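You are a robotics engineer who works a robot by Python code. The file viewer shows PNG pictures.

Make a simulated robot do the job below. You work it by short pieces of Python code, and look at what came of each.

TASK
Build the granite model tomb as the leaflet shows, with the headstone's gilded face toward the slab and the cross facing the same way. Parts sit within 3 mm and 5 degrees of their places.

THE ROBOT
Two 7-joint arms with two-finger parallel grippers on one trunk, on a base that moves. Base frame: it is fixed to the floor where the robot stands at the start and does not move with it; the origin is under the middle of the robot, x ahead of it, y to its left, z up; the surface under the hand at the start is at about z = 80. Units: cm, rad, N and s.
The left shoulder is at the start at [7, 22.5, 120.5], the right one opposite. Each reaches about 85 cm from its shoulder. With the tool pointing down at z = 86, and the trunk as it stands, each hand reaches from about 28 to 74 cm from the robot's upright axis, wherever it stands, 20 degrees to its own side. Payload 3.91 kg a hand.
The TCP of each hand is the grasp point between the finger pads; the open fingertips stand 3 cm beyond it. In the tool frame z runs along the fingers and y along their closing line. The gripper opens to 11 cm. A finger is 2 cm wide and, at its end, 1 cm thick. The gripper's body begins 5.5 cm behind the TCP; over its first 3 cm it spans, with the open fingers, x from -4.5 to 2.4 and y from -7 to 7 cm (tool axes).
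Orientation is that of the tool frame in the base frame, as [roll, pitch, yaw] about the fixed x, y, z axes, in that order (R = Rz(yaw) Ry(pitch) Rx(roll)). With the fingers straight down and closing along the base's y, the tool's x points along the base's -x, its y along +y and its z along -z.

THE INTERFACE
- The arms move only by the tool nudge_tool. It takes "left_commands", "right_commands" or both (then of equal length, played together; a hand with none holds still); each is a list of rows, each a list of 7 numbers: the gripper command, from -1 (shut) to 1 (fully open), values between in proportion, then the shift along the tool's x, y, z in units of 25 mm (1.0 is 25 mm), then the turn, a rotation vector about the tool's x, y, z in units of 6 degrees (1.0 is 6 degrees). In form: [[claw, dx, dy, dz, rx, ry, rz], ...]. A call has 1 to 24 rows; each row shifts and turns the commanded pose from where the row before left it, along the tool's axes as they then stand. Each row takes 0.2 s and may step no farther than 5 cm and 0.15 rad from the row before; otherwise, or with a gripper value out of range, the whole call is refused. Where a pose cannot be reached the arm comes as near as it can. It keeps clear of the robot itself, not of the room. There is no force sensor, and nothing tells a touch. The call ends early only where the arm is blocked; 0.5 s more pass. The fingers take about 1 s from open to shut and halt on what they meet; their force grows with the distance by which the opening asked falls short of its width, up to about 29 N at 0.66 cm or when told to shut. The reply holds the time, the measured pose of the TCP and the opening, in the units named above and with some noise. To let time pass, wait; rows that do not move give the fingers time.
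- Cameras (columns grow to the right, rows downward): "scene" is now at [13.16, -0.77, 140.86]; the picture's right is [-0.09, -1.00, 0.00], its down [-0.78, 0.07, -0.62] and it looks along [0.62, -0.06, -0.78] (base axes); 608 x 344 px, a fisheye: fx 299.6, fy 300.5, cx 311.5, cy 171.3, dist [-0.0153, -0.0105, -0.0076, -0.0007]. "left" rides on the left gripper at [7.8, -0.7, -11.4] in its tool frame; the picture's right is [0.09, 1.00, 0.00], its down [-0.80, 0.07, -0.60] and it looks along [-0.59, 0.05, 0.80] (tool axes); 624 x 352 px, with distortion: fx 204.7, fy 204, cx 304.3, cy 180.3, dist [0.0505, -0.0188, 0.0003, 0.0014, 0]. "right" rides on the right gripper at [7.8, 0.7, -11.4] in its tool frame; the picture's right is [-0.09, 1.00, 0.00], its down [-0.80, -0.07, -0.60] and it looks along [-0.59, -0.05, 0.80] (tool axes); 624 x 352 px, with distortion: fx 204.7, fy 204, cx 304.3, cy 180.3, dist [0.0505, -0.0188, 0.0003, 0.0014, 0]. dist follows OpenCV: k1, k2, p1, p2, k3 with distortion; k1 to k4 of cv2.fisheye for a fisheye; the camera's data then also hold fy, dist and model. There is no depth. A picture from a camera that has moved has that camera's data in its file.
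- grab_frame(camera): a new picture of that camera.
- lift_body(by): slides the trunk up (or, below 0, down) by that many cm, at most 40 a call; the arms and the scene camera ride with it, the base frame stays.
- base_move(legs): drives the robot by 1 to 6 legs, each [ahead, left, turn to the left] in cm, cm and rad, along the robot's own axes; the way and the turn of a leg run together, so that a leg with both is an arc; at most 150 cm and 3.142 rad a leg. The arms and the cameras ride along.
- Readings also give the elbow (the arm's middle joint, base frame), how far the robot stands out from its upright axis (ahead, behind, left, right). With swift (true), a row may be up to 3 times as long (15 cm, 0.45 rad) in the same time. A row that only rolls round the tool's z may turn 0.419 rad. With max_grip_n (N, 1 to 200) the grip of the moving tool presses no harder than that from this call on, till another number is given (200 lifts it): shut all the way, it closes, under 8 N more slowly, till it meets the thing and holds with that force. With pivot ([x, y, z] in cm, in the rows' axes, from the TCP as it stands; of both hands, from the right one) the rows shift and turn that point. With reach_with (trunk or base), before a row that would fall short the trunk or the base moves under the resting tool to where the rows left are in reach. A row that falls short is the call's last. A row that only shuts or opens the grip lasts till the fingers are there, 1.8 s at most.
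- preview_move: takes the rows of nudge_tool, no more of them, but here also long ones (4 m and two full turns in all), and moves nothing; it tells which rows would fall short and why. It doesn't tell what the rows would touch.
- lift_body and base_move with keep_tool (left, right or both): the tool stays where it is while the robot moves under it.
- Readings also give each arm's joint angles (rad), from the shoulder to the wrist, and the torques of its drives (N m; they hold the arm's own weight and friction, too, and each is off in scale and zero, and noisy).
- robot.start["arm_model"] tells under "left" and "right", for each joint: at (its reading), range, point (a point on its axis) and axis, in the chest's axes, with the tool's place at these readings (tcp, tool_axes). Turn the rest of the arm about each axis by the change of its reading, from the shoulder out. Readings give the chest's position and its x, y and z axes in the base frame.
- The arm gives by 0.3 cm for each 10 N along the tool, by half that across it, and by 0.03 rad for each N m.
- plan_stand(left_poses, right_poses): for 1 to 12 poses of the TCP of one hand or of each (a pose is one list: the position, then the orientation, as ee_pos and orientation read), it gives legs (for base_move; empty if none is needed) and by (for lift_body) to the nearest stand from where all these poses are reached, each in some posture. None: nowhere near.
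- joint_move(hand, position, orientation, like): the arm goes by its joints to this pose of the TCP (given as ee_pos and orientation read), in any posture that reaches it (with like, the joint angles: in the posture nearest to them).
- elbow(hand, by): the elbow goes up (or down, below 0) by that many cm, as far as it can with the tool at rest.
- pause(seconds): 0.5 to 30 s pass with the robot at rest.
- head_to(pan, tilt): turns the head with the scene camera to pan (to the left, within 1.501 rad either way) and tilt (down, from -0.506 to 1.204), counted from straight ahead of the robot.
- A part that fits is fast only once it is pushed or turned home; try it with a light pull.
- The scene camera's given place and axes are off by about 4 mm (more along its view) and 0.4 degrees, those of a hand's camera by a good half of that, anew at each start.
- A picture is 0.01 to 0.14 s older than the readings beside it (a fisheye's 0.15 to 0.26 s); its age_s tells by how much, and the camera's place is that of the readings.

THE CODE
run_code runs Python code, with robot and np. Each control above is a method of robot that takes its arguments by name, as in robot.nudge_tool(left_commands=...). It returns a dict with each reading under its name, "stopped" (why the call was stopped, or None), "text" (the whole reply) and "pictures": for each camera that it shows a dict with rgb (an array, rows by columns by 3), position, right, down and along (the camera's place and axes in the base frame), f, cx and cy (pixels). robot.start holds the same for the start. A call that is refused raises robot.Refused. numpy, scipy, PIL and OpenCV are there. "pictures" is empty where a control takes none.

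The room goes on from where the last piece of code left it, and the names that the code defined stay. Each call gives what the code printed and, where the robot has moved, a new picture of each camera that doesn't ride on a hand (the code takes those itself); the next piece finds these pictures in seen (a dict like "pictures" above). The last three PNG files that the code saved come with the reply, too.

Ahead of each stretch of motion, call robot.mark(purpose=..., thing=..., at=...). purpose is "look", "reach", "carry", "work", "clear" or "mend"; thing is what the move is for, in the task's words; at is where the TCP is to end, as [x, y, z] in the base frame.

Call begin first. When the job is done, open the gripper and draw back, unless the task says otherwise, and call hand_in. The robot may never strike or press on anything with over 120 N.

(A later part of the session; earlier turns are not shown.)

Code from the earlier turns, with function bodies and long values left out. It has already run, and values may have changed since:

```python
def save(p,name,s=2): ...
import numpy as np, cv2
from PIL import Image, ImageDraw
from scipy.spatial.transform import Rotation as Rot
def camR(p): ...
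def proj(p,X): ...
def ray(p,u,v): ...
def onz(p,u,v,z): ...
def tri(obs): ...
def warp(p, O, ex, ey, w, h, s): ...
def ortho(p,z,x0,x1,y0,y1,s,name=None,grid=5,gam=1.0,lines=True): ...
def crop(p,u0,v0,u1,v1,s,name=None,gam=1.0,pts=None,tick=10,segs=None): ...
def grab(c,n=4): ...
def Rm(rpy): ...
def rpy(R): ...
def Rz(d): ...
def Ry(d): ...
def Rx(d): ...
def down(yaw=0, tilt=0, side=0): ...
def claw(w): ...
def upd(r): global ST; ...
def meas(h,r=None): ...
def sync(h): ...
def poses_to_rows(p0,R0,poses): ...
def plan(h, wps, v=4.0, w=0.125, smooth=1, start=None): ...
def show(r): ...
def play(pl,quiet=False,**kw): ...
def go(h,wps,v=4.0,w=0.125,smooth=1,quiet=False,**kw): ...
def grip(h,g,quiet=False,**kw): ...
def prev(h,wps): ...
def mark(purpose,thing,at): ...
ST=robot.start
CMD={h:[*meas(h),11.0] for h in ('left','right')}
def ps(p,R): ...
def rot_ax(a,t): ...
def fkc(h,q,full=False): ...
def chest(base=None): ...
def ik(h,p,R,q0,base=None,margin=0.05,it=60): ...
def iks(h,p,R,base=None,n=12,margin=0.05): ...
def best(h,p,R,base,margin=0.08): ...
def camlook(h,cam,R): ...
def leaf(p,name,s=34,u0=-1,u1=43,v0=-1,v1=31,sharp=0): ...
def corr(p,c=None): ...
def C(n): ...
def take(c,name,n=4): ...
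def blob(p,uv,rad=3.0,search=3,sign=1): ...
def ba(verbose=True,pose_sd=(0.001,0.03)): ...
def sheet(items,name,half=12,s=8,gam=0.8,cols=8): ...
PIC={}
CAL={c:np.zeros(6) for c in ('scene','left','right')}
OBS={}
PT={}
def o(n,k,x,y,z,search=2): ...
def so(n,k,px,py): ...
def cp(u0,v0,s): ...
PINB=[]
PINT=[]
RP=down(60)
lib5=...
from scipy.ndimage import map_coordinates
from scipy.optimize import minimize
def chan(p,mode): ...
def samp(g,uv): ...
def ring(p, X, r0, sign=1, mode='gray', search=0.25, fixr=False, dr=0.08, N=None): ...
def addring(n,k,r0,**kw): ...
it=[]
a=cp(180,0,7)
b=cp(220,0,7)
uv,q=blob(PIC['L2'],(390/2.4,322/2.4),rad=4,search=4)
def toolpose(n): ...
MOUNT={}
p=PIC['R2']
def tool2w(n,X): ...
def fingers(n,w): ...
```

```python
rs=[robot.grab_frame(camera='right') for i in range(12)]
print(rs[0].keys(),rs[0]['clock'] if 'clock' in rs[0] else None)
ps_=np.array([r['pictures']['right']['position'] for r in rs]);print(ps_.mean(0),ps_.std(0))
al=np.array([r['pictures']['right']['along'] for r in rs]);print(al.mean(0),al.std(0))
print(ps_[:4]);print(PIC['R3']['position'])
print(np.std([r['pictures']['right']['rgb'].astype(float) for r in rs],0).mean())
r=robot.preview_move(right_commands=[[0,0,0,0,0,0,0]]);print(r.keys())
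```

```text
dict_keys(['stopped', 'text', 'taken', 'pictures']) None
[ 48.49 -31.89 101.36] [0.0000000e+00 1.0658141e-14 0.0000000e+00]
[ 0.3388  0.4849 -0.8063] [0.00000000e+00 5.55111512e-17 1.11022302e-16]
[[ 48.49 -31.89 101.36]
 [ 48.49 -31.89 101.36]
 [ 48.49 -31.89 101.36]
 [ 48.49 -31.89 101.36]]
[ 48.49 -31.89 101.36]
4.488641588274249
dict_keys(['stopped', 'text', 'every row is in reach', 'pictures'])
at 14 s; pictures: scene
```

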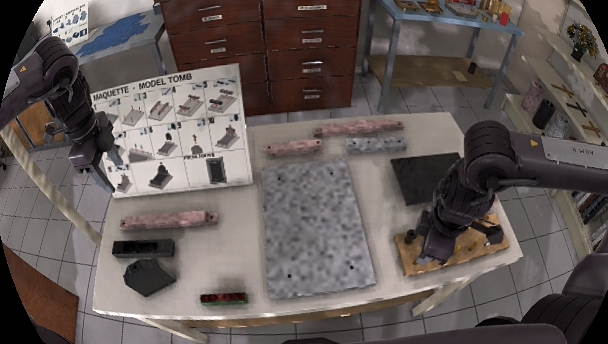

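```python
lib6=r'''
def here(h):
    p=robot.grab_frame(camera=h)['pictures'][h];Rt=camR(p)@MOUNT[h][1].T
    return p['position']-Rt@MOUNT[h][0],Rt
def comp(h,p,R,rot=True):
    # command that should give true pose p,R, taking the present following error as constant
    t,Rt=here(h);e=t-CMD[h][0];E=Rt@CMD[h][1].T
    return np.array(p,float)-e,(E.T@R if rot else R)
def rep(h,p=None,R=None):
    t,Rt=here(h);s='%s true %s err-cmd %s %s'%(h,t.round(2),(t-CMD[h][0]).round(2),np.degrees(Rot.from_matrix(Rt@CMD[h][1].T).as_rotvec()).round(2))
    if p is not None: s+=' | to target %s'%((t-p).round(2))
    if R is not None: s+=' %s'%np.degrees(Rot.from_matrix(Rt@R.T).as_rotvec()).round(2)
    print(s);return t,Rt
def w2tool(n,X):
    t,R=toolpose(n);return (np.array(X,float)-t)@R
'''
open('lib6.py','w').write(lib6); exec(lib6)
for h,n0,n1 in (('left','L0','L1'),('right','R0','R1')):
    PIC[n0]['tp'],PIC[n0]['tR']=meas(h,robot.start)
PIC['L1']['tp'],PIC['L1']['tR']=np.array([66.77,13.5,112.09]),Rm([-3.142,-0.002,3.14])
PIC['R1']['tp'],PIC['R1']['tR']=np.array([66.88,-22.63,113.16]),Rm([-3.141,-0.003,3.141])
def mountfit():
    out={}
    for h in ('left','right'):
        Q=[p for p in PIC.values() if p['cam']==h]
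        Rr=Rot.from_matrix([p['tR'].T@camR(p) for p in Q]).mean().as_matrix()
        T=np.array([(camR(p)@Rr.T).T@(p['position']-p['tp']) for p in Q])
        out[h]=(T.mean(0),Rr);print(h,len(Q),T.mean(0).round(3),T.std(0).round(3),Rr.round(4).tolist())
    return out
m=mountfit()
F=np.diag([1,-1,1.]);G=np.diag([-1,1,1.])
tm=(m['right'][0]*4+F@m['left'][0]*3)/7;Rmm=Rot.from_matrix([m['right'][1],F@m['left'][1]@G]).mean().as_matrix()
print(tm,Rmm)
MOUNT={'right':(tm,Rmm),'left':(F@tm,F@Rmm@G)}
rep('right');print(PT['P1'],PT['P2'],w2tool('R3',PT['P1']))
g=np.array([53.0,-25.62,86.6])
mark('reach','brass pin 1',g)
p,R=comp('right',g,RP)
go('right',[(p,R,2.6)],v=1.5);rep('right',g,RP)
take('right','R4')
crop(C('R4'),250,110,370,215,10,'a.png',gam=0.7,segs=fingers('R4',2.62),pts=[tool2w('R4',[0,0,1]),tool2w('R4',[0,0,4.8]),PT['P1']])
```

```text
left 3 [  7.768  -0.766 -11.466] [0.042 0.109 0.079] [[0.0891, -0.8011, -0.5918], [0.996, 0.0714, 0.0533], [-0.0005, -0.5942, 0.8043]]
right 4 [  7.76    0.647 -11.305] [0.024 0.044 0.111] [[-0.0883, -0.8013, -0.5917], [0.9961, -0.0709, -0.0527], [0.0003, -0.594, 0.8044]]
[  7.76336241   0.69803428 -11.37411545] [[-8.87097591e-02 -8.01227222e-01 -5.91747849e-01]
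 [ 9.96057446e-01 -7.11323998e-02 -5.30070383e-02]
 [ 3.78237420e-04 -5.94117093e-01  8.04378479e-01]]
right true [ 52.93 -25.53  89.96] err-cmd [-0.1   0.07 -0.04] [-0.12  0.15  0.11]
[ 53.00849147 -25.5956479   85.7030276 ] [ 53.23713184 -30.50826376  85.40977432] [ 0.00566269 -0.10140804  4.25775601]
t=14.8 stopped=None
 left p=[ 68.56  35.91 103.01] err=[-0.24 -0.09  0.01] rerr=[-0.11 -0.15  0.07] open=5.93 q=[2.49, 0.91, -2.53, 1.74, -1.32, 0.47, 0.66] tq=[11.6, -6.7, 8.0, -2.5, 0.2, -0.3, 0.4]
 right p=[ 52.98 -25.8   86.59] err=[-0.12 -0.11 -0.05] rerr=[-0.17  0.29  0.19] open=2.62 q=[1.92, 1.17, -2.25, 2.33, -1.22, -0.14, 1.61] tq=[7.9, -1.0, 6.2, 0.8, -0.1, -0.2, 0.0]
right true [ 52.99 -25.71  86.51] err-cmd [-0.11 -0.02 -0.13] [-0.16  0.33  0.13] | to target [-0.01 -0.09 -0.09] [-0.04  0.18  0.02]
at 15 s; pictures: scene, a.png
```

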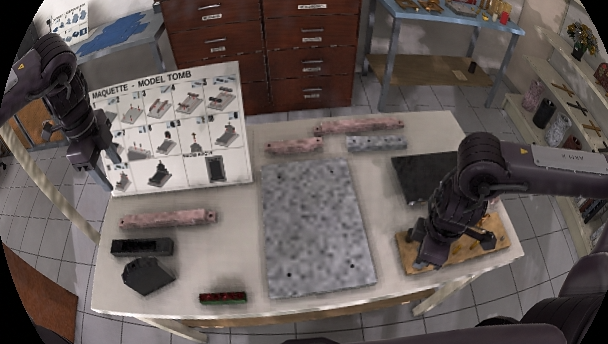

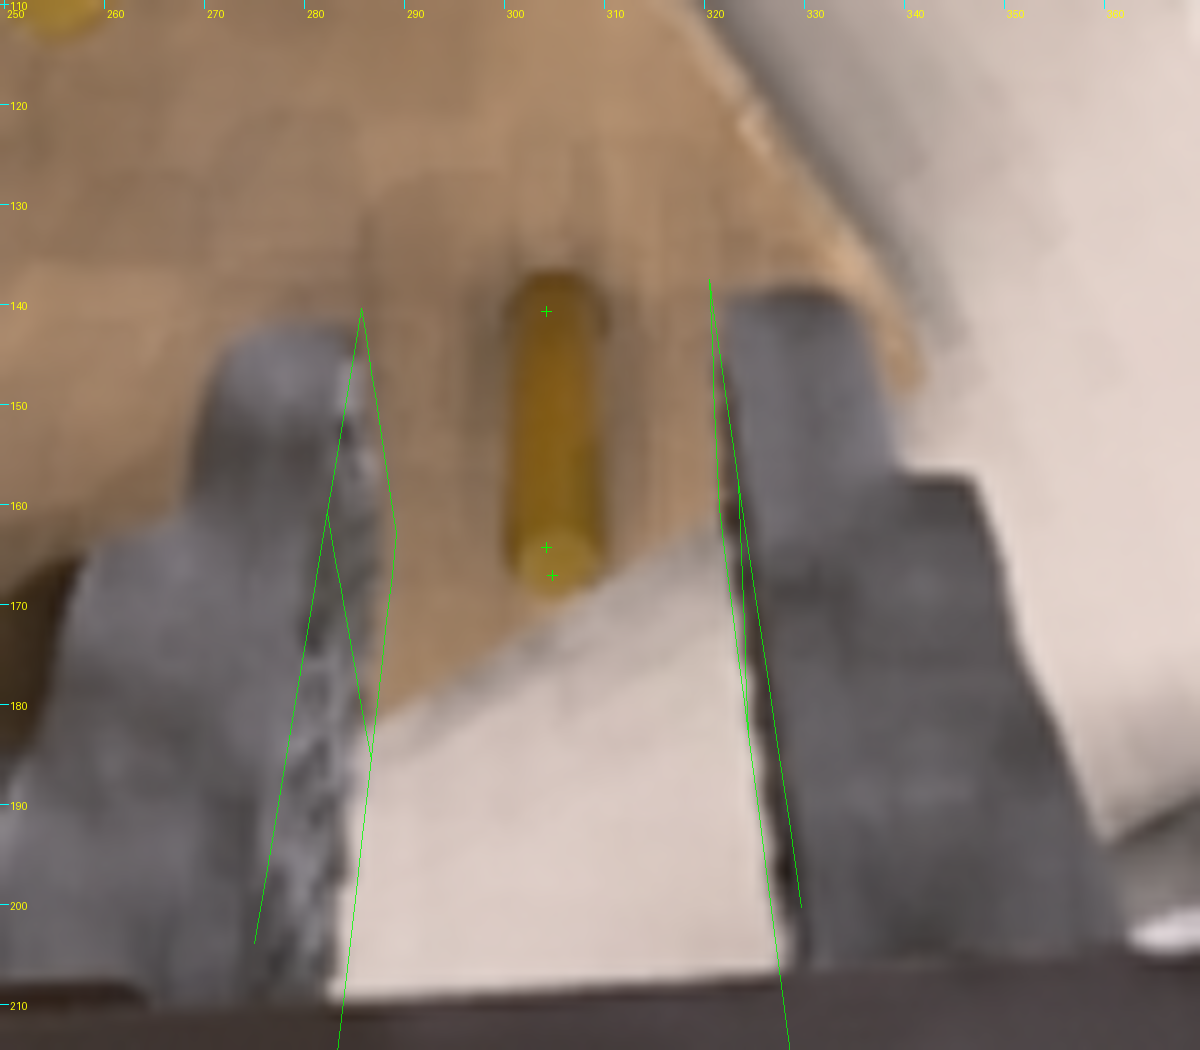

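```python
OBS[('R4','P1')]=np.array(cp(250,110,10)(556,566))
grip('right',0)
take('right','R5')
mark('carry','brass pin 1',[78.75,2.3,86.6])
p0=CMD['right'][0].copy()
go('right',[(p0+[0,0,2.5],None,None,1.2),(p0+[0,0,5.5],None,None,2.5),([77.5,1.0,93],RP),([78.75,2.3,90.5],RP,None,2.0)])
rep('right')
take('right','R6');save(PIC['R6'],'b.png',2.4)
crop(C('R5'),250,110,370,215,8,'a.png',gam=0.7,pts=[tool2w('R5',[0,0,1]),tool2w('R5',[0,0,4.8])])
crop(C('R6'),265,100,345,190,12,'c.png',gam=0.7,pts=[tool2w('R6',[0,0,1]),tool2w('R6',[0,0,6]),PT['H3']])
```

```text
t=15.6 stopped=None
 left p=[ 68.52  35.91 102.97] err=[-0.28 -0.09 -0.03] rerr=[-0.11 -0.04  0.07] open=5.93 q=[2.49, 0.91, -2.53, 1.74, -1.32, 0.47, 0.66] tq=[11.5, -7.0, 8.4, -2.7, 0.1, -0.2, 0.3]
 right p=[ 52.93 -25.76  86.64] err=[-0.17 -0.07  0.  ] rerr=[-0.28 -0.13  0.07] open=0.63 q=[1.92, 1.17, -2.25, 2.33, -1.22, -0.15, 1.61] tq=[7.8, -1.3, 6.3, 0.8, -0.1, -0.0, 0.1]
t=19.9 stopped=None
 left p=[ 68.61  35.96 102.9 ] err=[-0.19 -0.04 -0.1 ] rerr=[-0.11 -0.04  0.07] open=5.93 q=[2.49, 0.92, -2.53, 1.75, -1.32, 0.47, 0.67] tq=[11.9, -6.8, 8.3, -2.6, 0.1, -0.2, 0.4]
 right p=[78.62  2.19 90.62] err=[-0.13 -0.11  0.12] rerr=[ 0.13 -0.12  0.08] open=0.63 q=[1.74, -0.11, -2.07, 0.92, -1.24, 0.44, 1.59] tq=[18.3, 2.0, 5.6, -3.6, -0.1, -0.1, 0.1]
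right true [78.61  2.32 90.61] err-cmd [-0.14  0.02  0.11] [ 0.29 -0.12  0.09]
at 20 s; pictures: scene, b.png, a.png, c.png
```

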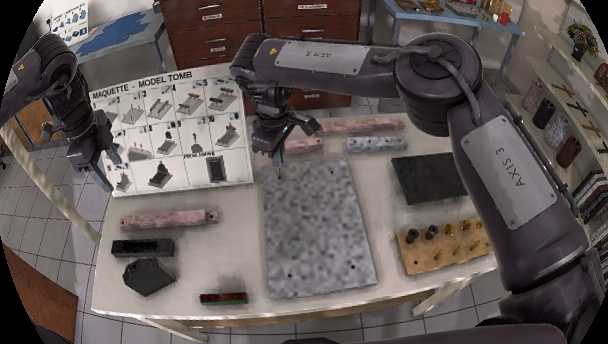

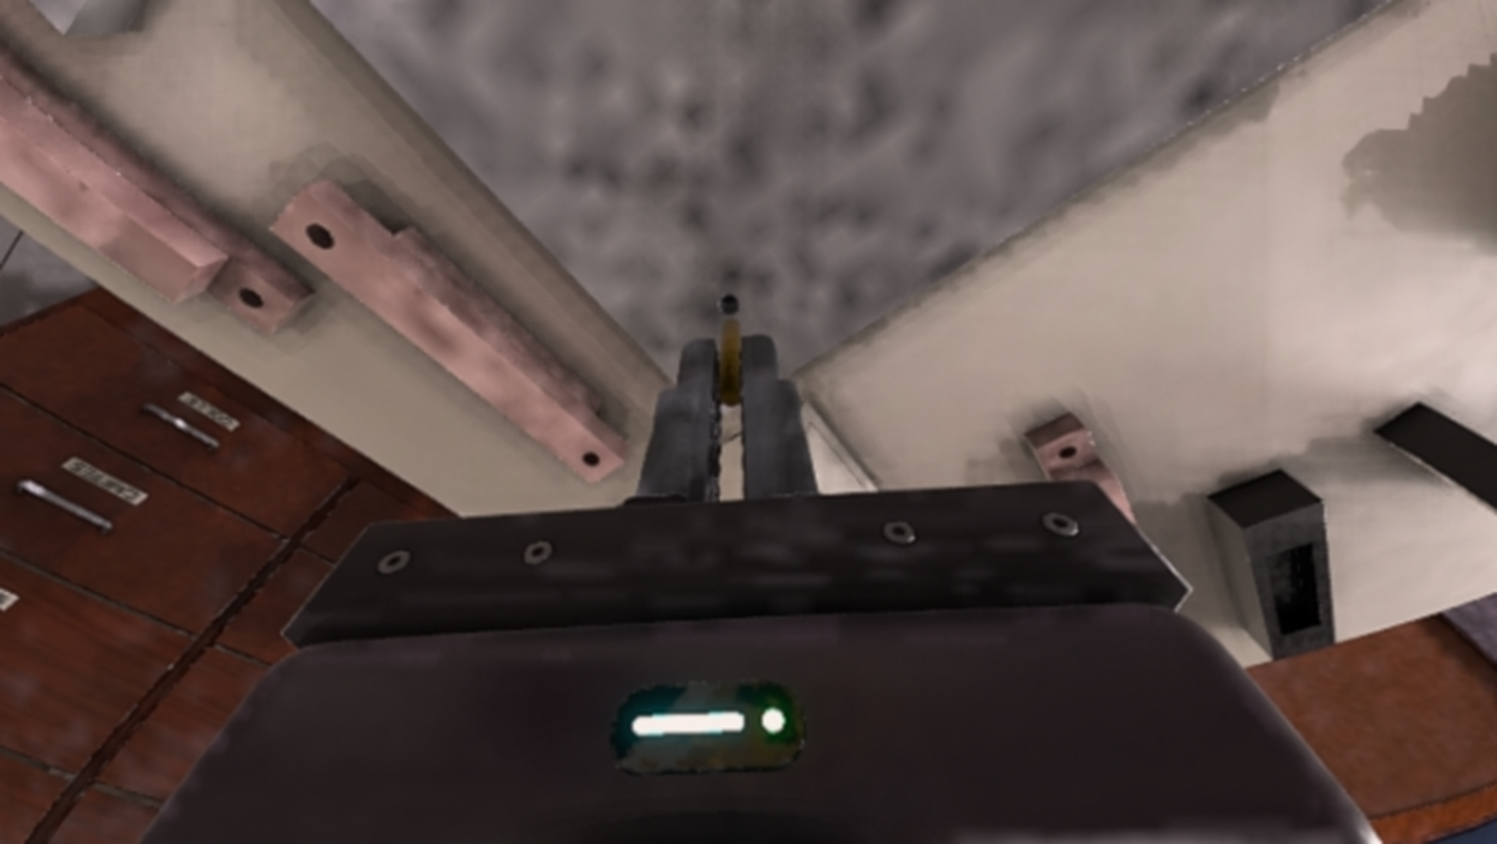

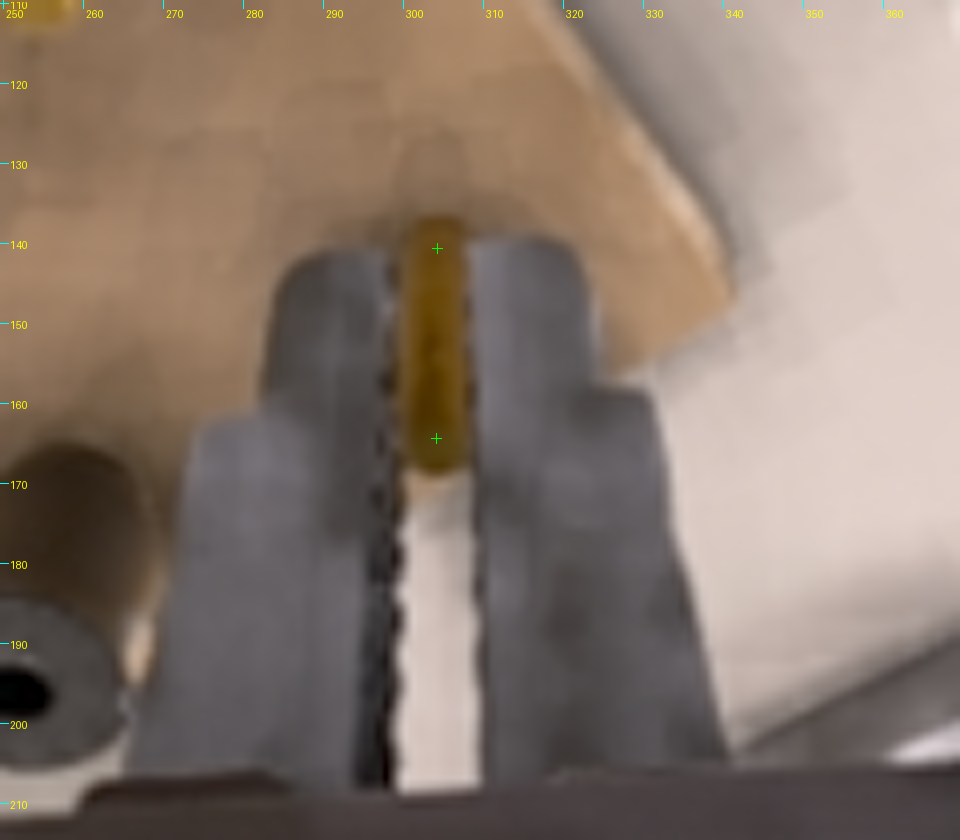

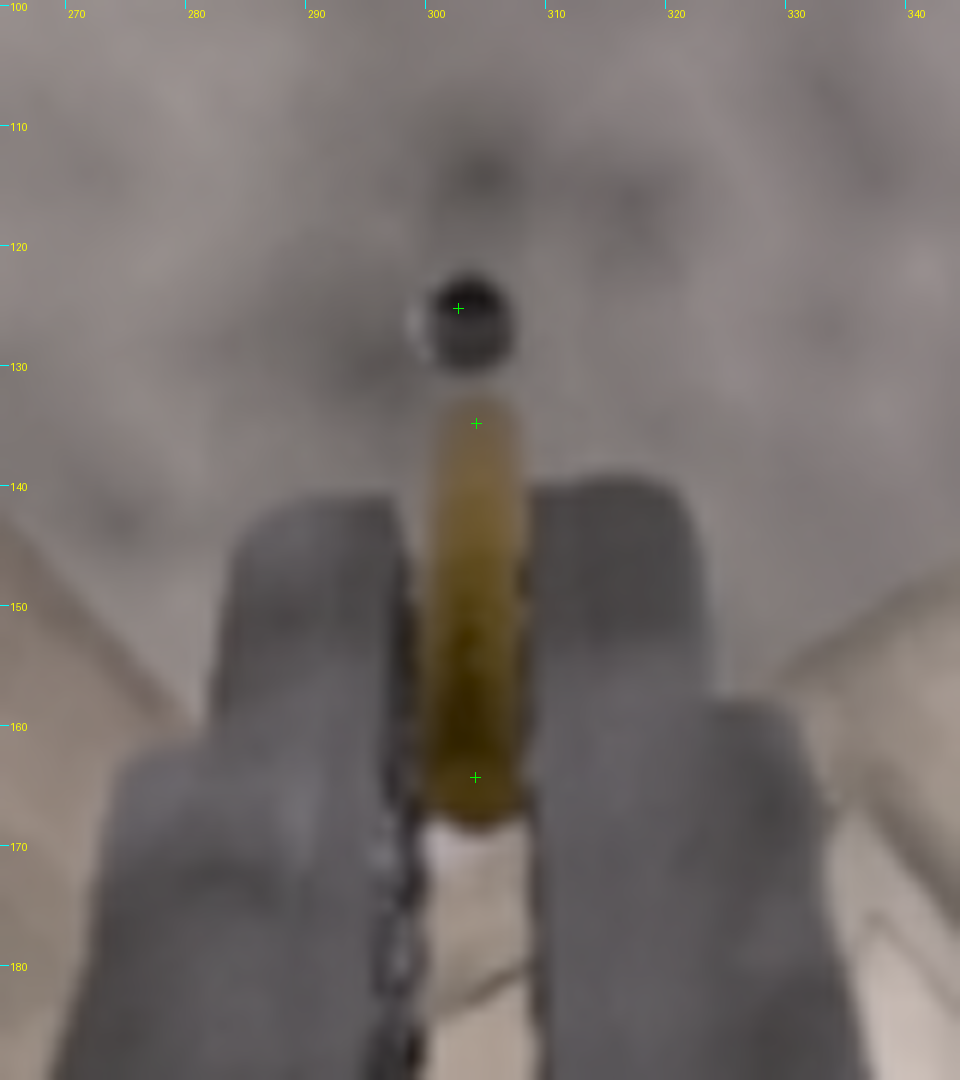

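```python
it=[addring('R6',k,0.4) for k in ('H3','B1a','B1b','A2a','A1b')]
take('scene','S3')
ba()
print(w2tool('R4',PT['P1']))
sheet(it,'a.png',half=12,s=7)
crop(C('S3'),255,140,345,200,12,'b.png',pts=[tool2w('R6',[0,0,5.9]),PT['H3'],PT['H4']])
```

```text
R6 H3 d [-0.    0.19  0.  ] r 0.39 q 5.2
R6 B1a d [0.14 0.18 0.  ] r 0.40 q 6.7
R6 B1b d [0.1 0.1 0. ] r 0.43 q 7.7
R6 A2a d [0.11 0.18 0.  ] r 0.41 q 6.2
R6 A1b d [0.06 0.14 0.  ] r 0.39 q 6.0
scene [-0.23  0.3   0.38] [ 0.21  0.   -0.87] +- [0.12 0.12 0.1 ] [0.16 0.17 0.15]
left [0.01 0.06 0.34] [ 0.19 -0.03 -0.06] +- [0.13 0.12 0.1 ] [0.1  0.12 0.14]
right [-0.06  0.04  0.01] [-0.03 -0.    0.15] +- [0.11 0.08 0.09] [0.07 0.11 0.14]
H1 [53.64  1.68 81.65] [0.08 0.06 0.19]
H2 [ 54.17 -11.53  81.54] [0.06 0.06 0.17]
H3 [78.84  2.51 81.9 ] [0.08 0.06 0.18]
H4 [ 79.39 -10.72  81.6 ] [0.1  0.07 0.2 ]
G1 [ 88.69 -18.37  82.26] [0.14 0.09 0.21]
G2 [ 88.61 -22.52  82.16] [0.22 0.09 0.3 ]
G4 [ 88.37 -31.61  82.13] [0.13 0.07 0.21]
B1a [88.79  4.75 83.02] [0.13 0.06 0.2 ]
B1b [89.46 -8.4  82.73] [0.14 0.07 0.22]
A1a [68.64 44.66 81.48] [0.07 0.09 0.21]
A1b [69.25 19.28 81.65] [0.07 0.06 0.17]
B2a [ 65.71 -53.44  82.39] [0.1  0.18 0.27]
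B2b [ 78.98 -53.3   82.52] [0.2  0.25 0.34]
V1 [ 58.56 -25.35  85.  ] [0.06 0.06 0.17]
V2 [ 58.72 -30.38  85.02] [0.06 0.06 0.17]
HS [52.68 31.97 91.63] [0.08 0.07 0.17]
G3 [ 88.49 -27.52  82.15] [0.14 0.07 0.21]
A2a [95.5  -9.01 81.24] [0.18 0.07 0.24]
A2b [ 96.3  -34.26  81.36] [0.23 0.1  0.27]
P1 [ 53.03 -25.58  85.52] [0.07 0.08 0.21]
P2 [ 53.25 -30.54  85.3 ] [0.07 0.06 0.26]
L0 rms 0.19 [ 0.05 -0.01  0.07] [-0.   -0.02 -0.  ] []
L1 rms 0.24 [-0.06  0.01  0.02] [ 0.01  0.02 -0.  ] []
L2 rms 0.29 [ 0.01  0.01 -0.05] [-0.01 -0.    0.01] []
R0 rms 0.15 [ 0.01 -0.02  0.01] [ 0. -0.  0.] []
R1 rms 0.13 [-0.05  0.04 -0.02] [ 0.01  0.02 -0.01] []
R2 rms 0.12 [ 0.  0. -0.] [-0.02  0.    0.02] []
R3 rms 0.09 [ 0.01 -0.    0.  ] [ 0.02 -0.01 -0.01] []
R4 rms 0.08 [-0.01 -0.    0.  ] [-0.    0.02  0.  ] []
R6 rms 0.08 [ 0.04 -0.01  0.01] [-0.01 -0.03 -0.  ] []
S0 rms 0.18 [-0.01  0.    0.04] [ 0.   -0.    0.01] []
S1 rms 0.20 [-0.    0.01 -0.03] [-0.    0.   -0.01] []
[-0.13730125  0.03127849  0.98596435]
at 20 s; pictures: a.png, b.png
```

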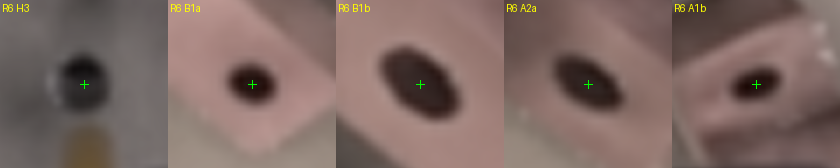

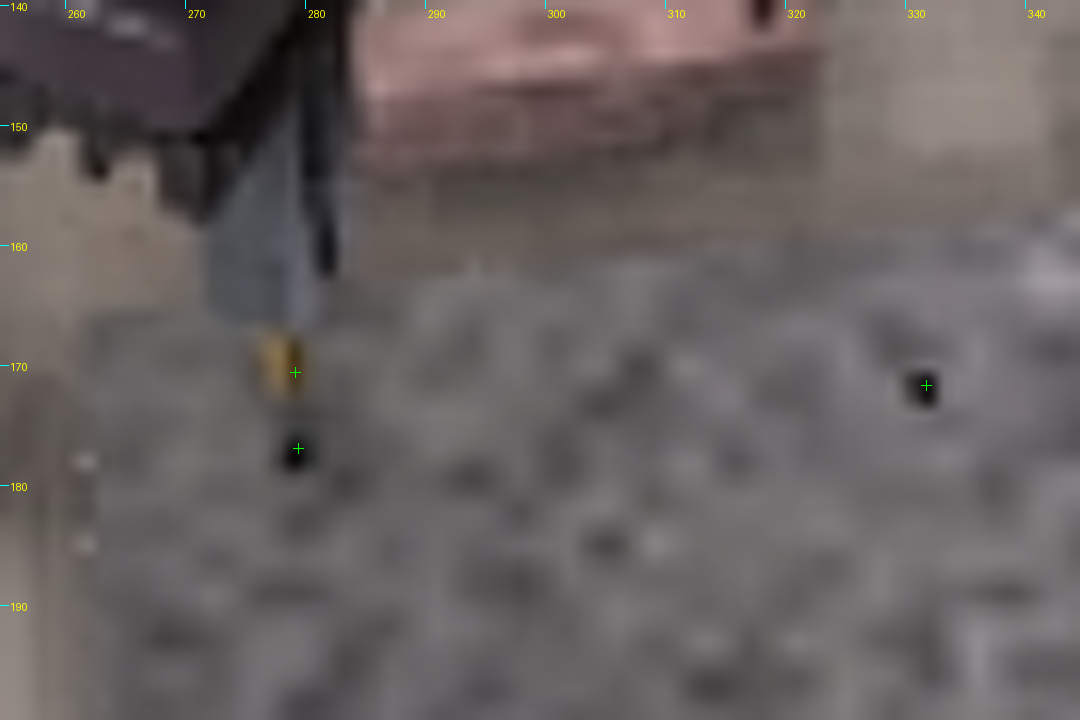

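```python
src=open('lib4.py').read()
src=src.replace("return np.r_[np.concatenate(out),","ex=[(X[ix[g[i]],2]-X[ix[g[0]],2])/0.02 for g in [[k for k in G_ if k in ix] for G_ in LEVEL] for i in range(1,len(g))]\n        return np.r_[ex,np.concatenate(out),")
open('lib4.py','w').write(src);exec(src)
LEVEL=[['H1','H2','H3','H4'],['G1','G2','G3','G4'],['A1a','A1b','A2a','A2b'],['B1a','B1b','B2a','B2b'],['V1','V2'],['P1','P2','P3','P4']]
for k in ('H3','H4'): OBS[('S3',k)]=blob(PIC['S3'],proj(C('S3'),PT[k]),rad=2.2,search=2)[0]
ba()
off=w2tool('R4',PT['P1']);print(off)
hole=onz(C('R6'),*OBS[('R6','H3')],PT['H3'][2]);print(hole)
```

```text
scene [-0.28  0.33  0.29] [ 0.23 -0.08 -0.92] +- [0.11 0.11 0.08] [0.15 0.16 0.15]
left [0.05 0.05 0.28] [ 0.19 -0.02 -0.08] +- [0.13 0.11 0.09] [0.09 0.12 0.14]
right [-0.09 -0.01 -0.02] [-0.04 -0.05  0.16] +- [0.11 0.08 0.07] [0.07 0.11 0.13]
H1 [53.62  1.62 81.61] [0.06 0.06 0.16]
H2 [ 54.15 -11.6   81.6 ] [0.06 0.06 0.16]
H3 [78.94  2.51 81.62] [0.06 0.05 0.16]
H4 [ 79.38 -10.75  81.61] [0.08 0.07 0.16]
G1 [ 88.75 -18.41  82.18] [0.1  0.08 0.17]
G2 [ 88.59 -22.56  82.18] [0.11 0.08 0.18]
G4 [ 88.33 -31.64  82.18] [0.1  0.07 0.18]
B1a [89.    4.77 82.75] [0.1  0.06 0.18]
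B1b [89.45 -8.46 82.75] [0.09 0.06 0.18]
A1a [68.58 44.66 81.47] [0.08 0.08 0.16]
A1b [69.29 19.3  81.48] [0.06 0.06 0.16]
B2a [ 65.62 -53.23  82.75] [0.09 0.12 0.18]
B2b [ 78.86 -53.19  82.75] [0.11 0.13 0.18]
V1 [ 58.54 -25.39  85.05] [0.05 0.06 0.16]
V2 [ 58.71 -30.42  85.06] [0.05 0.06 0.16]
HS [52.63 31.94 91.62] [0.07 0.07 0.16]
G3 [ 88.47 -27.56  82.18] [0.11 0.07 0.18]
A2a [95.27 -9.04 81.47] [0.1  0.07 0.17]
A2b [ 96.19 -34.27  81.47] [0.13 0.09 0.16]
P1 [ 53.05 -25.59  85.43] [0.06 0.08 0.2 ]
P2 [ 53.23 -30.59  85.43] [0.06 0.06 0.2 ]
L0 rms 0.19 [ 0.07 -0.02  0.06] [-0.   -0.02 -0.01] []
L1 rms 0.27 [-0.06  0.03  0.03] [ 0.02  0.02 -0.  ] []
L2 rms 0.34 [ 0.   -0.   -0.06] [-0.01  0.    0.01] []
R0 rms 0.16 [-0.   -0.01  0.  ] [0.01 0.   0.  ] []
R1 rms 0.16 [-0.06  0.04 -0.01] [ 0.01  0.02 -0.01] []
R2 rms 0.14 [ 0.    0.02 -0.  ] [-0.    0.    0.01] []
R3 rms 0.12 [ 0. -0. -0.] [ 0.01 -0.   -0.01] []
R4 rms 0.06 [-0.01 -0.   -0.  ] [-0.    0.01  0.  ] []
R6 rms 0.13 [ 0.06 -0.05  0.01] [-0.03 -0.04  0.  ] []
S0 rms 0.23 [-0.02  0.    0.02] [ 0.   -0.    0.01] []
S1 rms 0.21 [-0.02 -0.   -0.01] [-0.    0.   -0.01] []
S3 rms 0.06 [ 0.03  0.01 -0.  ] [ 0.   -0.01  0.  ] []
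[-1.40370200e-01  2.38750780e-04  1.07481495e+00]
[78.9211913   2.60568433 81.61893642]
at 20 s; pictures: none, as the robot has not moved
```

```python
H=np.array([78.93,2.57,81.62]);tip=np.array([-0.15,0,6.1])
T=H-RP@tip
p,R=comp('right',T+[0,0,0.5],RP)
go('right',[(p,R)],v=1.2,quiet=True);rep('right',T,RP)
take('right','R7');take('scene','S4')
crop(C('R7'),275,110,335,175,14,'a.png',gam=0.7,pts=[tool2w('R7',tip),H])
crop(C('S4'),262,155,302,190,20,'b.png',pts=[tool2w('R7',tip),H])
```

```text
right true [78.89  2.39 88.04] err-cmd [-0.11 -0.03 -0.07] [-0.03  0.02  0.19] | to target [ 0.03 -0.05  0.32] [-0.32  0.14  0.1 ]
at 21 s; pictures: scene, a.png, b.png
```

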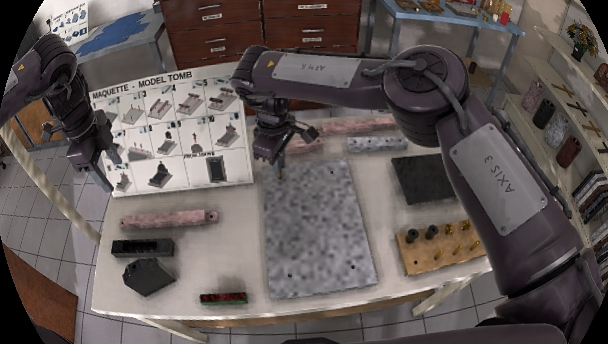

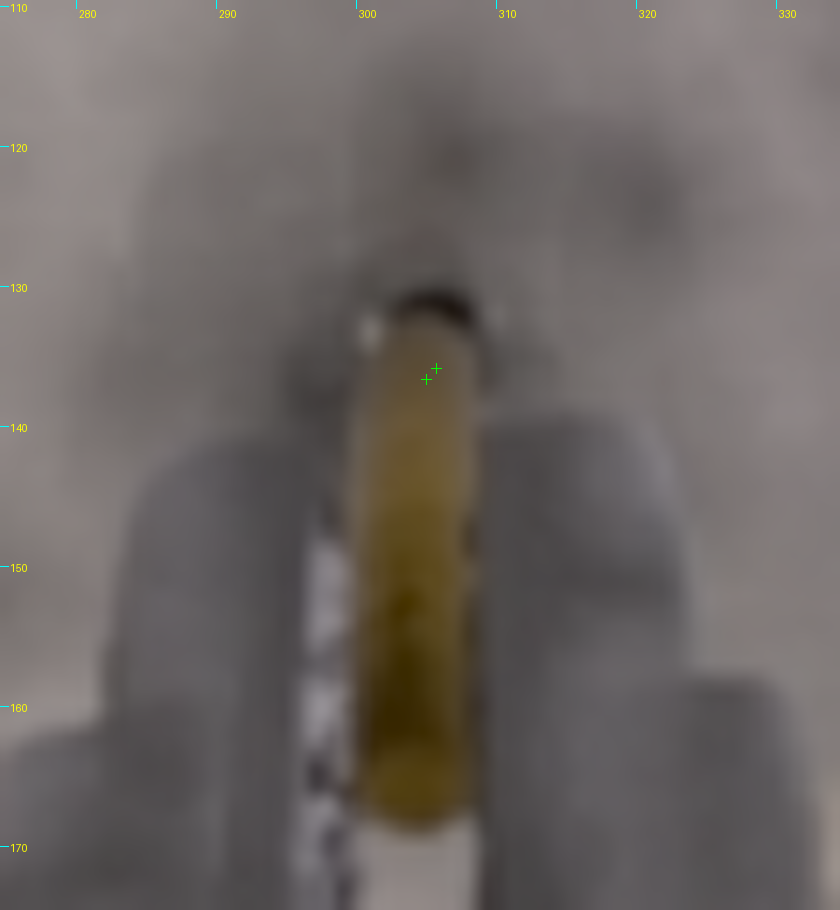

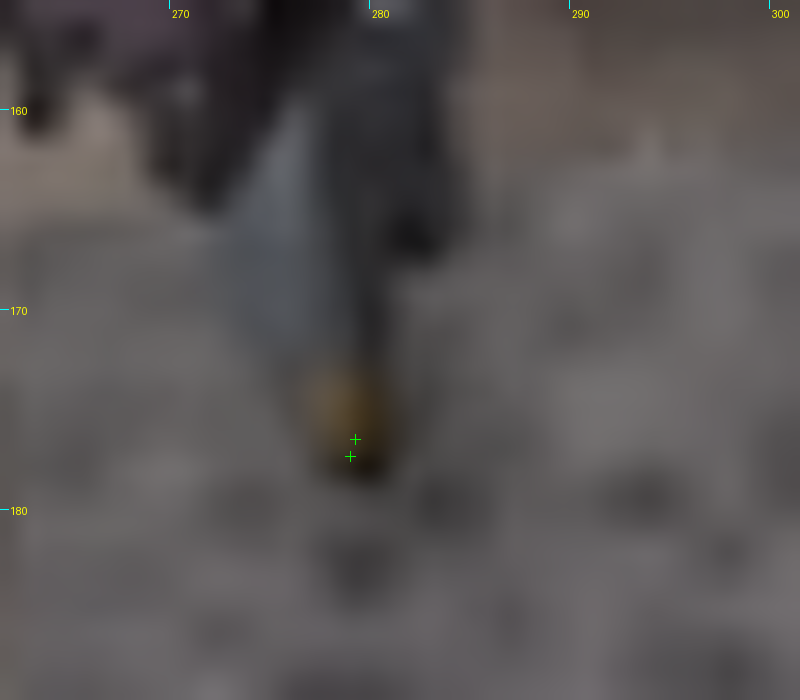

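```python
p0=CMD['right'][0].copy()
go('right',[(p0+[-0.05,0.03,-0.2],None,None,0.4),(p0+[-0.05,0.03,-1.6],None,None,0.5)],smooth=0.5);rep('right',T,RP)
take('right','R8')
crop(C('R8'),275,110,335,175,12,'a.png',gam=0.7,pts=[tool2w('R8',tip),H])
```

```text
t=22.7 stopped=None
 left p=[ 68.6   35.97 102.94] err=[-0.2  -0.03 -0.06] rerr=[-0.11 -0.09  0.07] open=5.93 q=[2.5, 0.91, -2.53, 1.75, -1.33, 0.48, 0.66] tq=[11.6, -7.1, 8.2, -2.5, 0.2, -0.3, 0.3]
 right p=[78.98  2.34 86.74] err=[ 0.04 -0.11  0.23] rerr=[ 0.03 -0.01  0.11] open=0.63 q=[1.68, -0.17, -2.16, 0.85, -1.17, 0.47, 1.6] tq=[16.0, 1.9, 4.0, -3.2, -0.2, -0.4, 0.1]
right true [78.89  2.38 86.7 ] err-cmd [-0.06 -0.07  0.18] [0.07 0.07 0.08] | to target [ 0.03 -0.06 -1.02] [-0.22  0.2  -0.01]
at 23 s; pictures: scene, a.png
```

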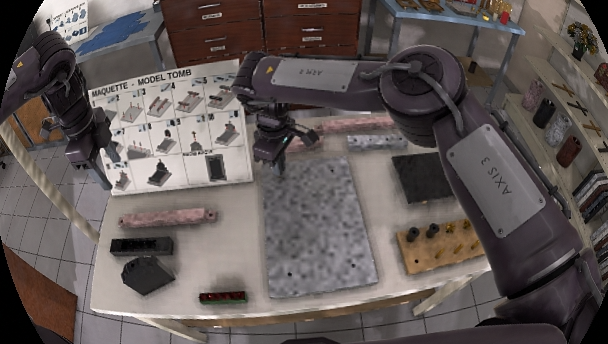

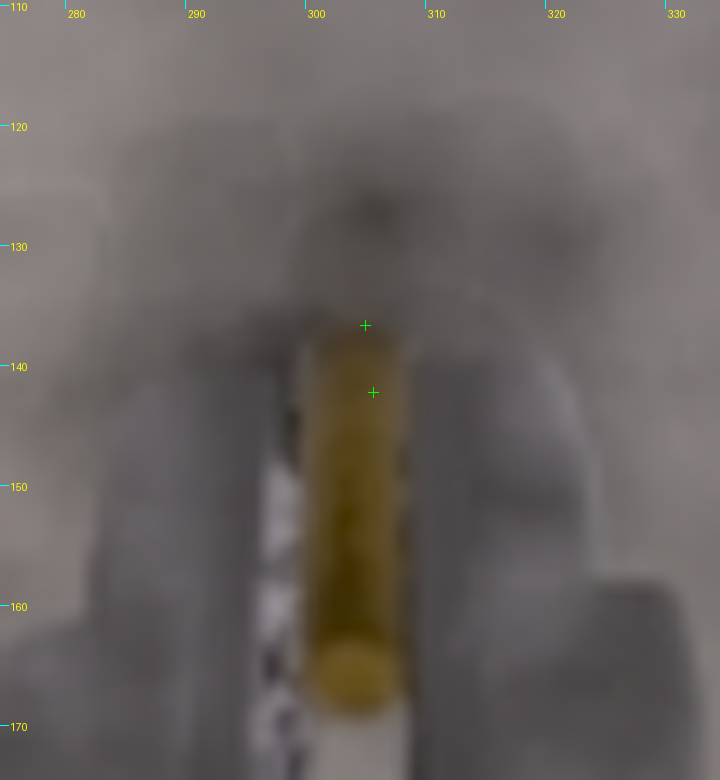

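```python
mark('clear','brass pin 1',CMD['right'][0]+[0,0,5])
grip('right',2.6,quiet=True)
take('right','R9')
p0=CMD['right'][0].copy()
g=np.array([53.23,-30.59,86.55])
mark('reach','brass pin 2',g)
gc=g+[0.11,0.02,0.1]
go('right',[(p0+[0,0,4.0],RP,None,2.0),(p0+[-2,-2.5,6],RP),(gc+[1.5,1.5,6.5],RP),(gc+[0,0,4.0],RP),(gc,RP,None,1.6)])
rep('right',g,RP)
take('right','R10');take('scene','S5')
crop(C('R9'),275,110,335,185,12,'a.png',gam=0.7,pts=[H+[0,0,3.8],H])
crop(C('R10'),275,110,335,185,12,'b.png',gam=0.7,pts=[PT['P2'],PT['P2']-[0,0,3.7],tool2w('R10',[0,0,1.1])])
crop(C('S5'),255,140,345,200,12,'c.png',pts=[H+[0,0,3.8],H,PT['H4']])
```

```text
t=28.5 stopped=None
 left p=[ 68.59  36.01 102.97] err=[-0.21  0.01 -0.03] rerr=[ 0.   -0.03  0.07] open=5.93 q=[2.48, 0.92, -2.54, 1.75, -1.3, 0.46, 0.67] tq=[11.9, -7.0, 8.2, -2.5, 0.1, -0.2, 0.3]
 right p=[ 53.3  -30.64  86.81] err=[-0.04 -0.07  0.16] rerr=[ 0.19 -0.01  0.02] open=2.63 q=[1.94, 1.36, -2.27, 2.27, -1.26, -0.15, 1.38] tq=[6.9, -2.6, 6.2, 0.6, -0.1, -0.2, 0.1]
right true [ 53.27 -30.55  86.74] err-cmd [-0.07  0.02  0.09] [0.19 0.03 0.06] | to target [0.04 0.04 0.19] [0.19 0.03 0.06]
at 28 s; pictures: scene, a.png, b.png, c.png
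```

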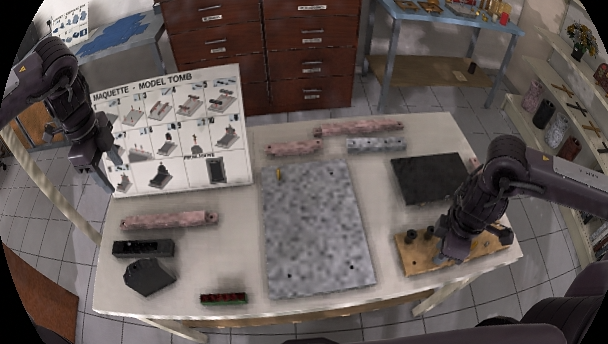

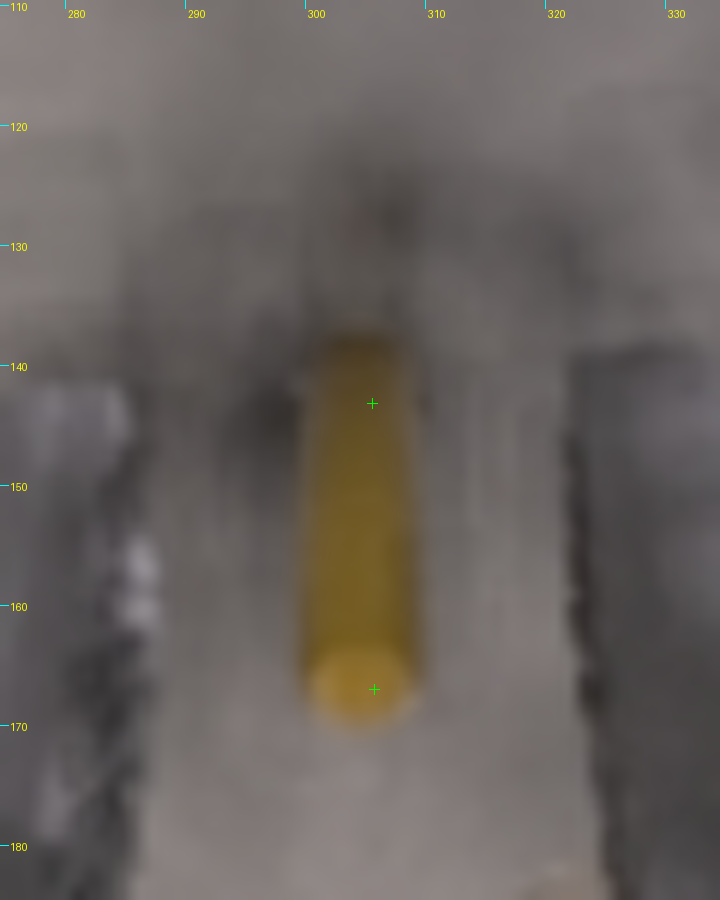

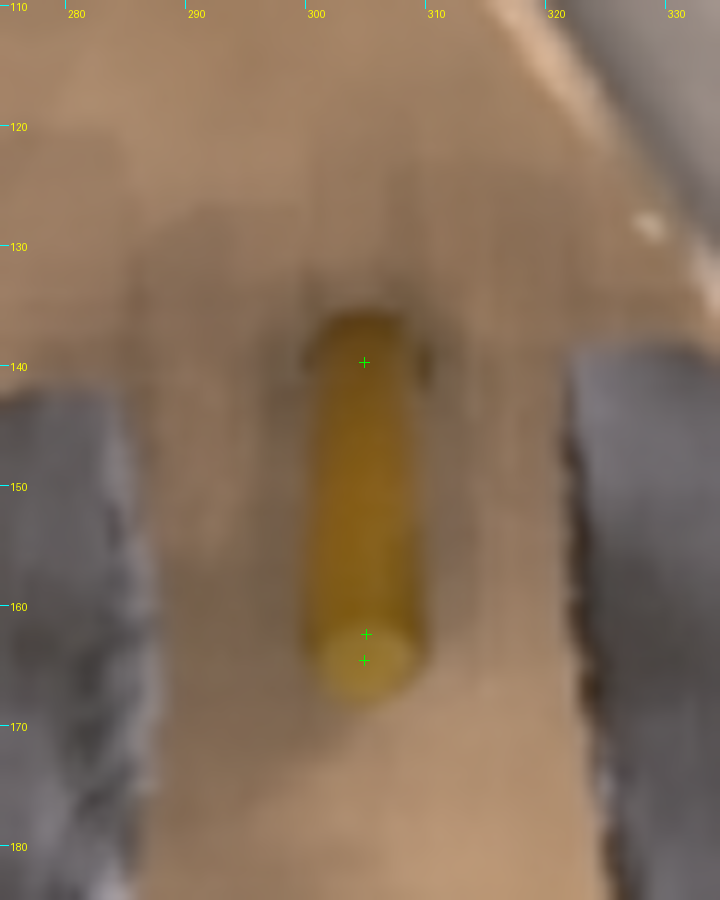

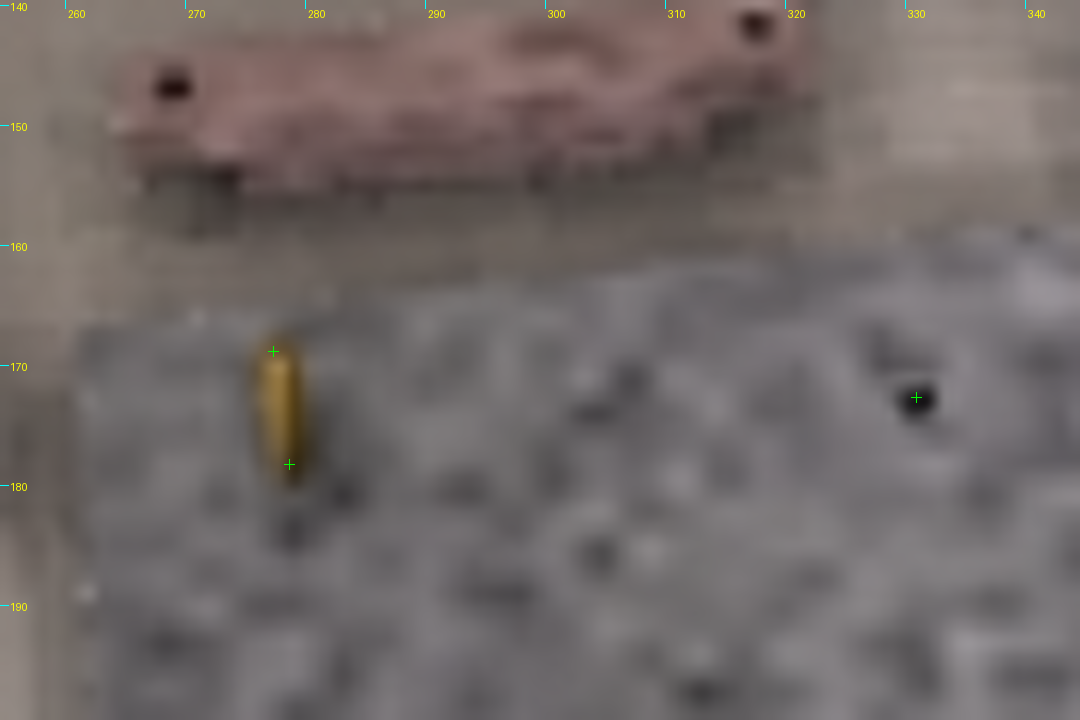

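```python
def pin_pick_carry(i,Hk,name):
    grip('right',0,quiet=True)
    Hh=PT[Hk];mark('carry','brass pin %d'%i,[Hh[0],Hh[1],86.7])
    p0=CMD['right'][0].copy();e=np.array([Hh[0],Hh[1],0])+[0.1,0,0]
    d=e-p0;d[2]=0;d/=np.linalg.norm(d)
    go('right',[(p0+[0,0,2.5],None,None,1.3),(p0+[0,0,6.5],None,None,2.5),(p0+[0,0,7.3]+2*d,None,None,3),(e+[0,0,93.5]-1.5*d,RP),(e+[0,0,90.3],RP,None,2.0)])
    take('right',name)
    crop(C(name),275,105,335,185,12,'a.png',gam=0.7,pts=[Hh])
OBS[('R10','P2')]=np.array(cp(275,110,12)(365,662))
off=w2tool('R10',onz(C('R10'),*OBS[('R10','P2')],PT['P2'][2]));print(off)
pin_pick_carry(2,'H4','R11')
save(PIC['R11'],'b.png',2.4)
print(ring(C('R11'),PT['H4'],0.4));rep('right')
```

```text
[-0.13675985 -0.01006335  1.30497234]
t=33.3 stopped=None
 left p=[ 68.59  35.99 102.95] err=[-0.21 -0.01 -0.05] rerr=[ 0.   -0.03  0.07] open=5.93 q=[2.49, 0.92, -2.53, 1.75, -1.31, 0.46, 0.67] tq=[11.7, -7.1, 8.1, -2.5, 0.1, -0.2, 0.4]
 right p=[ 79.55 -10.83  90.33] err=[ 0.07 -0.08  0.03] rerr=[0.15 0.15 0.02] open=0.65 q=[1.76, 0.25, -2.05, 1.17, -1.23, 0.34, 1.46] tq=[18.7, 2.1, 7.0, -2.6, -0.2, -0.1, 0.0]
(array([305.22896542, 124.1840185 ]), array([ 79.40504922, -10.7274285 ,  81.6069041 ]), np.float64(0.42385749004171536), np.float64(6.488035678863525))
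right true [ 79.45 -10.78  90.35] err-cmd [-0.03 -0.04  0.05] [ 0.18  0.13 -0.03]
at 33 s; pictures: scene, a.png, b.png
```

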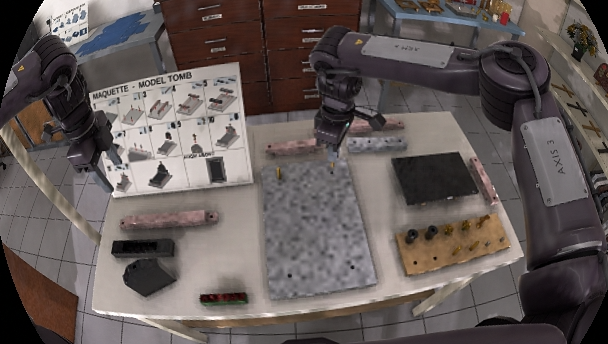

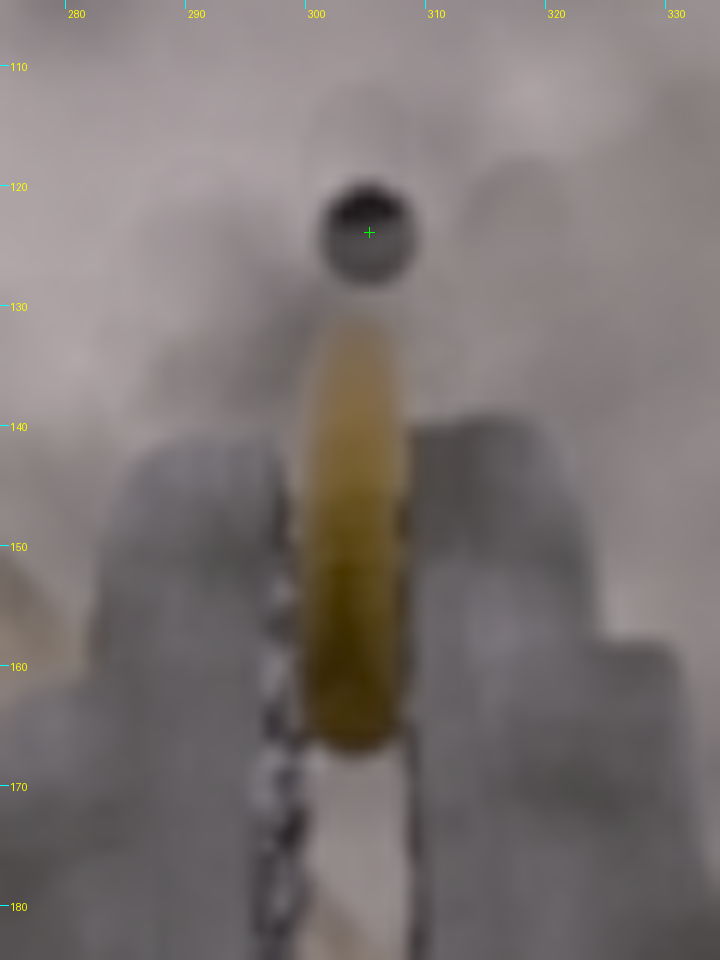

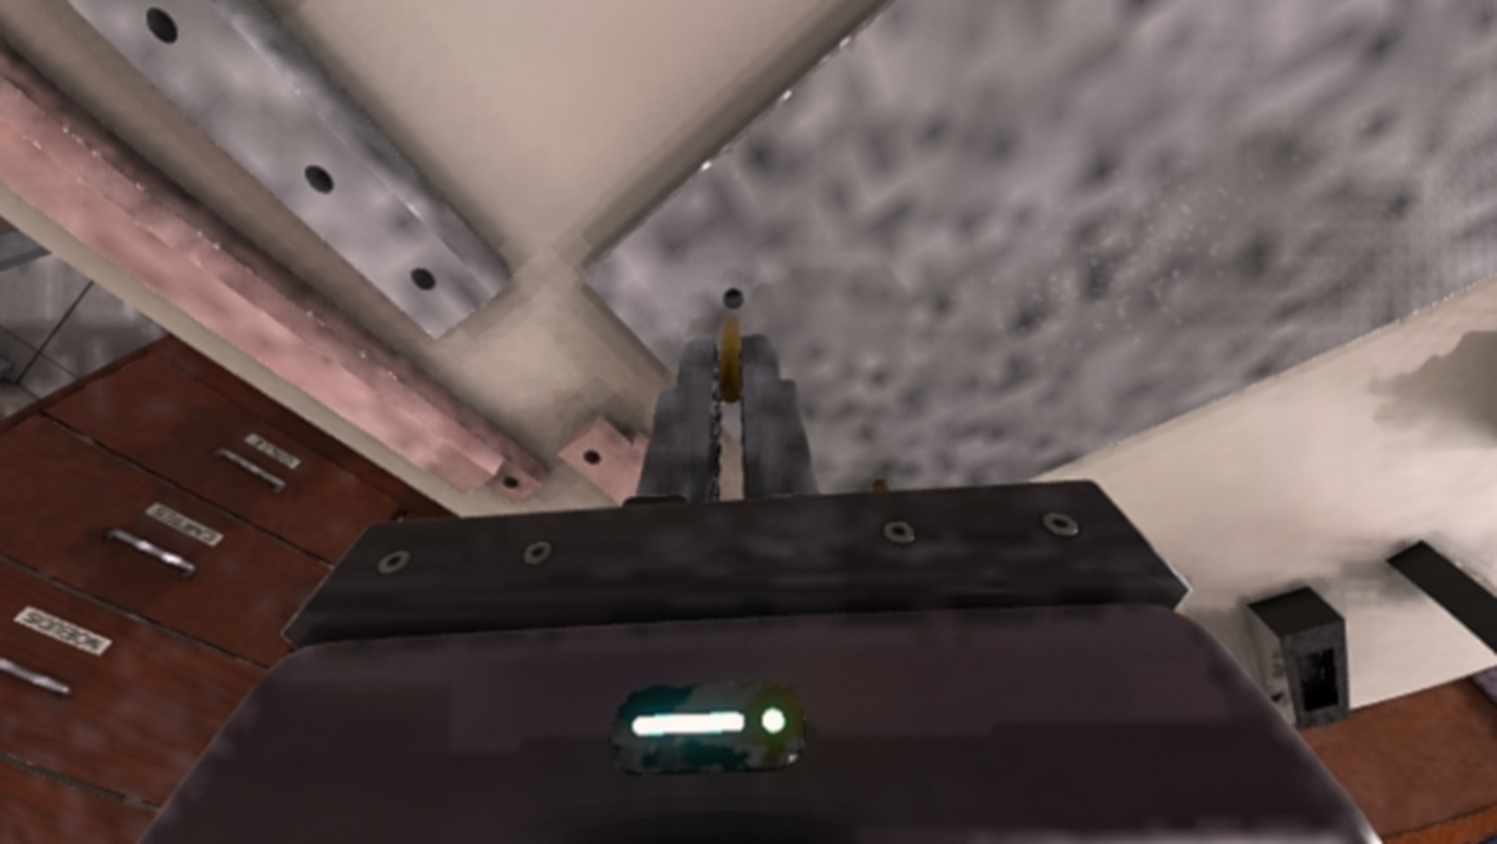

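```python
def insert(h,Hh,tip,R,depth,above=0.45,name=None,vv=0.5):
    T=np.array(Hh)-R@tip
    p,Rc=comp(h,T+[0,0,above],R)
    go(h,[(p,Rc)],v=1.2,quiet=True)
    t,Rt=here(h);t2,_=meas(h);e=(0.65*t+0.35*t2+Rt@tip)-Hh;print('tip offset above hole',e.round(2))
    if name: take(h,name+'a')
    p0=CMD[h][0].copy();c=np.array([-e[0],-e[1],0])
    tq0=np.array(ST[h+'_joint torques']);e0=(t-p0)[2]
    go(h,[(p0+c+[0,0,-e[2]*0.4],None,None,0.4),(p0+c+[0,0,-e[2]-depth],None,None,vv)],smooth=0.5,quiet=True)
    t,Rt=here(h);print('tip now',(t+Rt@tip-Hh).round(2),'lag',round((t-CMD[h][0])[2]-e0,2),'dtq',(np.array(ST[h+'_joint torques'])-tq0).round(1),ST['stopped'])
    if name:
        take(h,name+'b')
        a=crop(C(name+'a'),275,110,335,185,10,gam=0.7,pts=[Hh]);b=crop(C(name+'b'),275,110,335,185,10,gam=0.7,pts=[Hh])
        o=Image.new('RGB',(1200,750));o.paste(a,(0,0));o.paste(b,(600,0));o.save('ins.png')
for k in ('H4','G1','G2','G3','A2a','B1b'): addring('R11',k,0.41)
Hh=ring(C('R11'),PT['H4'],0.41)[1]
insert('right',Hh,np.array([-0.15,-0.05,6.33]),RP,1.35,name='R12')
```

```text
R11 H4 d [0.02 0.02 0.  ] r 0.42 q 6.5
R11 G1 d [ 0.05 -0.1   0.  ] r 0.43 q 7.6
R11 G2 d [ 0.04 -0.07  0.  ] r 0.42 q 8.5
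R11 G3 d [-0.03 -0.08  0.  ] r 0.42 q 8.3
R11 A2a d [ 0.05 -0.07  0.  ] r 0.39 q 5.2
R11 B1b d [ 0.05 -0.    0.  ] r 0.40 q 6.9
tip offset above hole [-0.15 -0.05  0.42]
tip now [ 0.06  0.02 -1.38] lag -0.02 dtq [-2.4  1.1 -1.5 -0.6 -0.3 -0.4 -0.1] None
at 36 s; pictures: scene, ins.png
```

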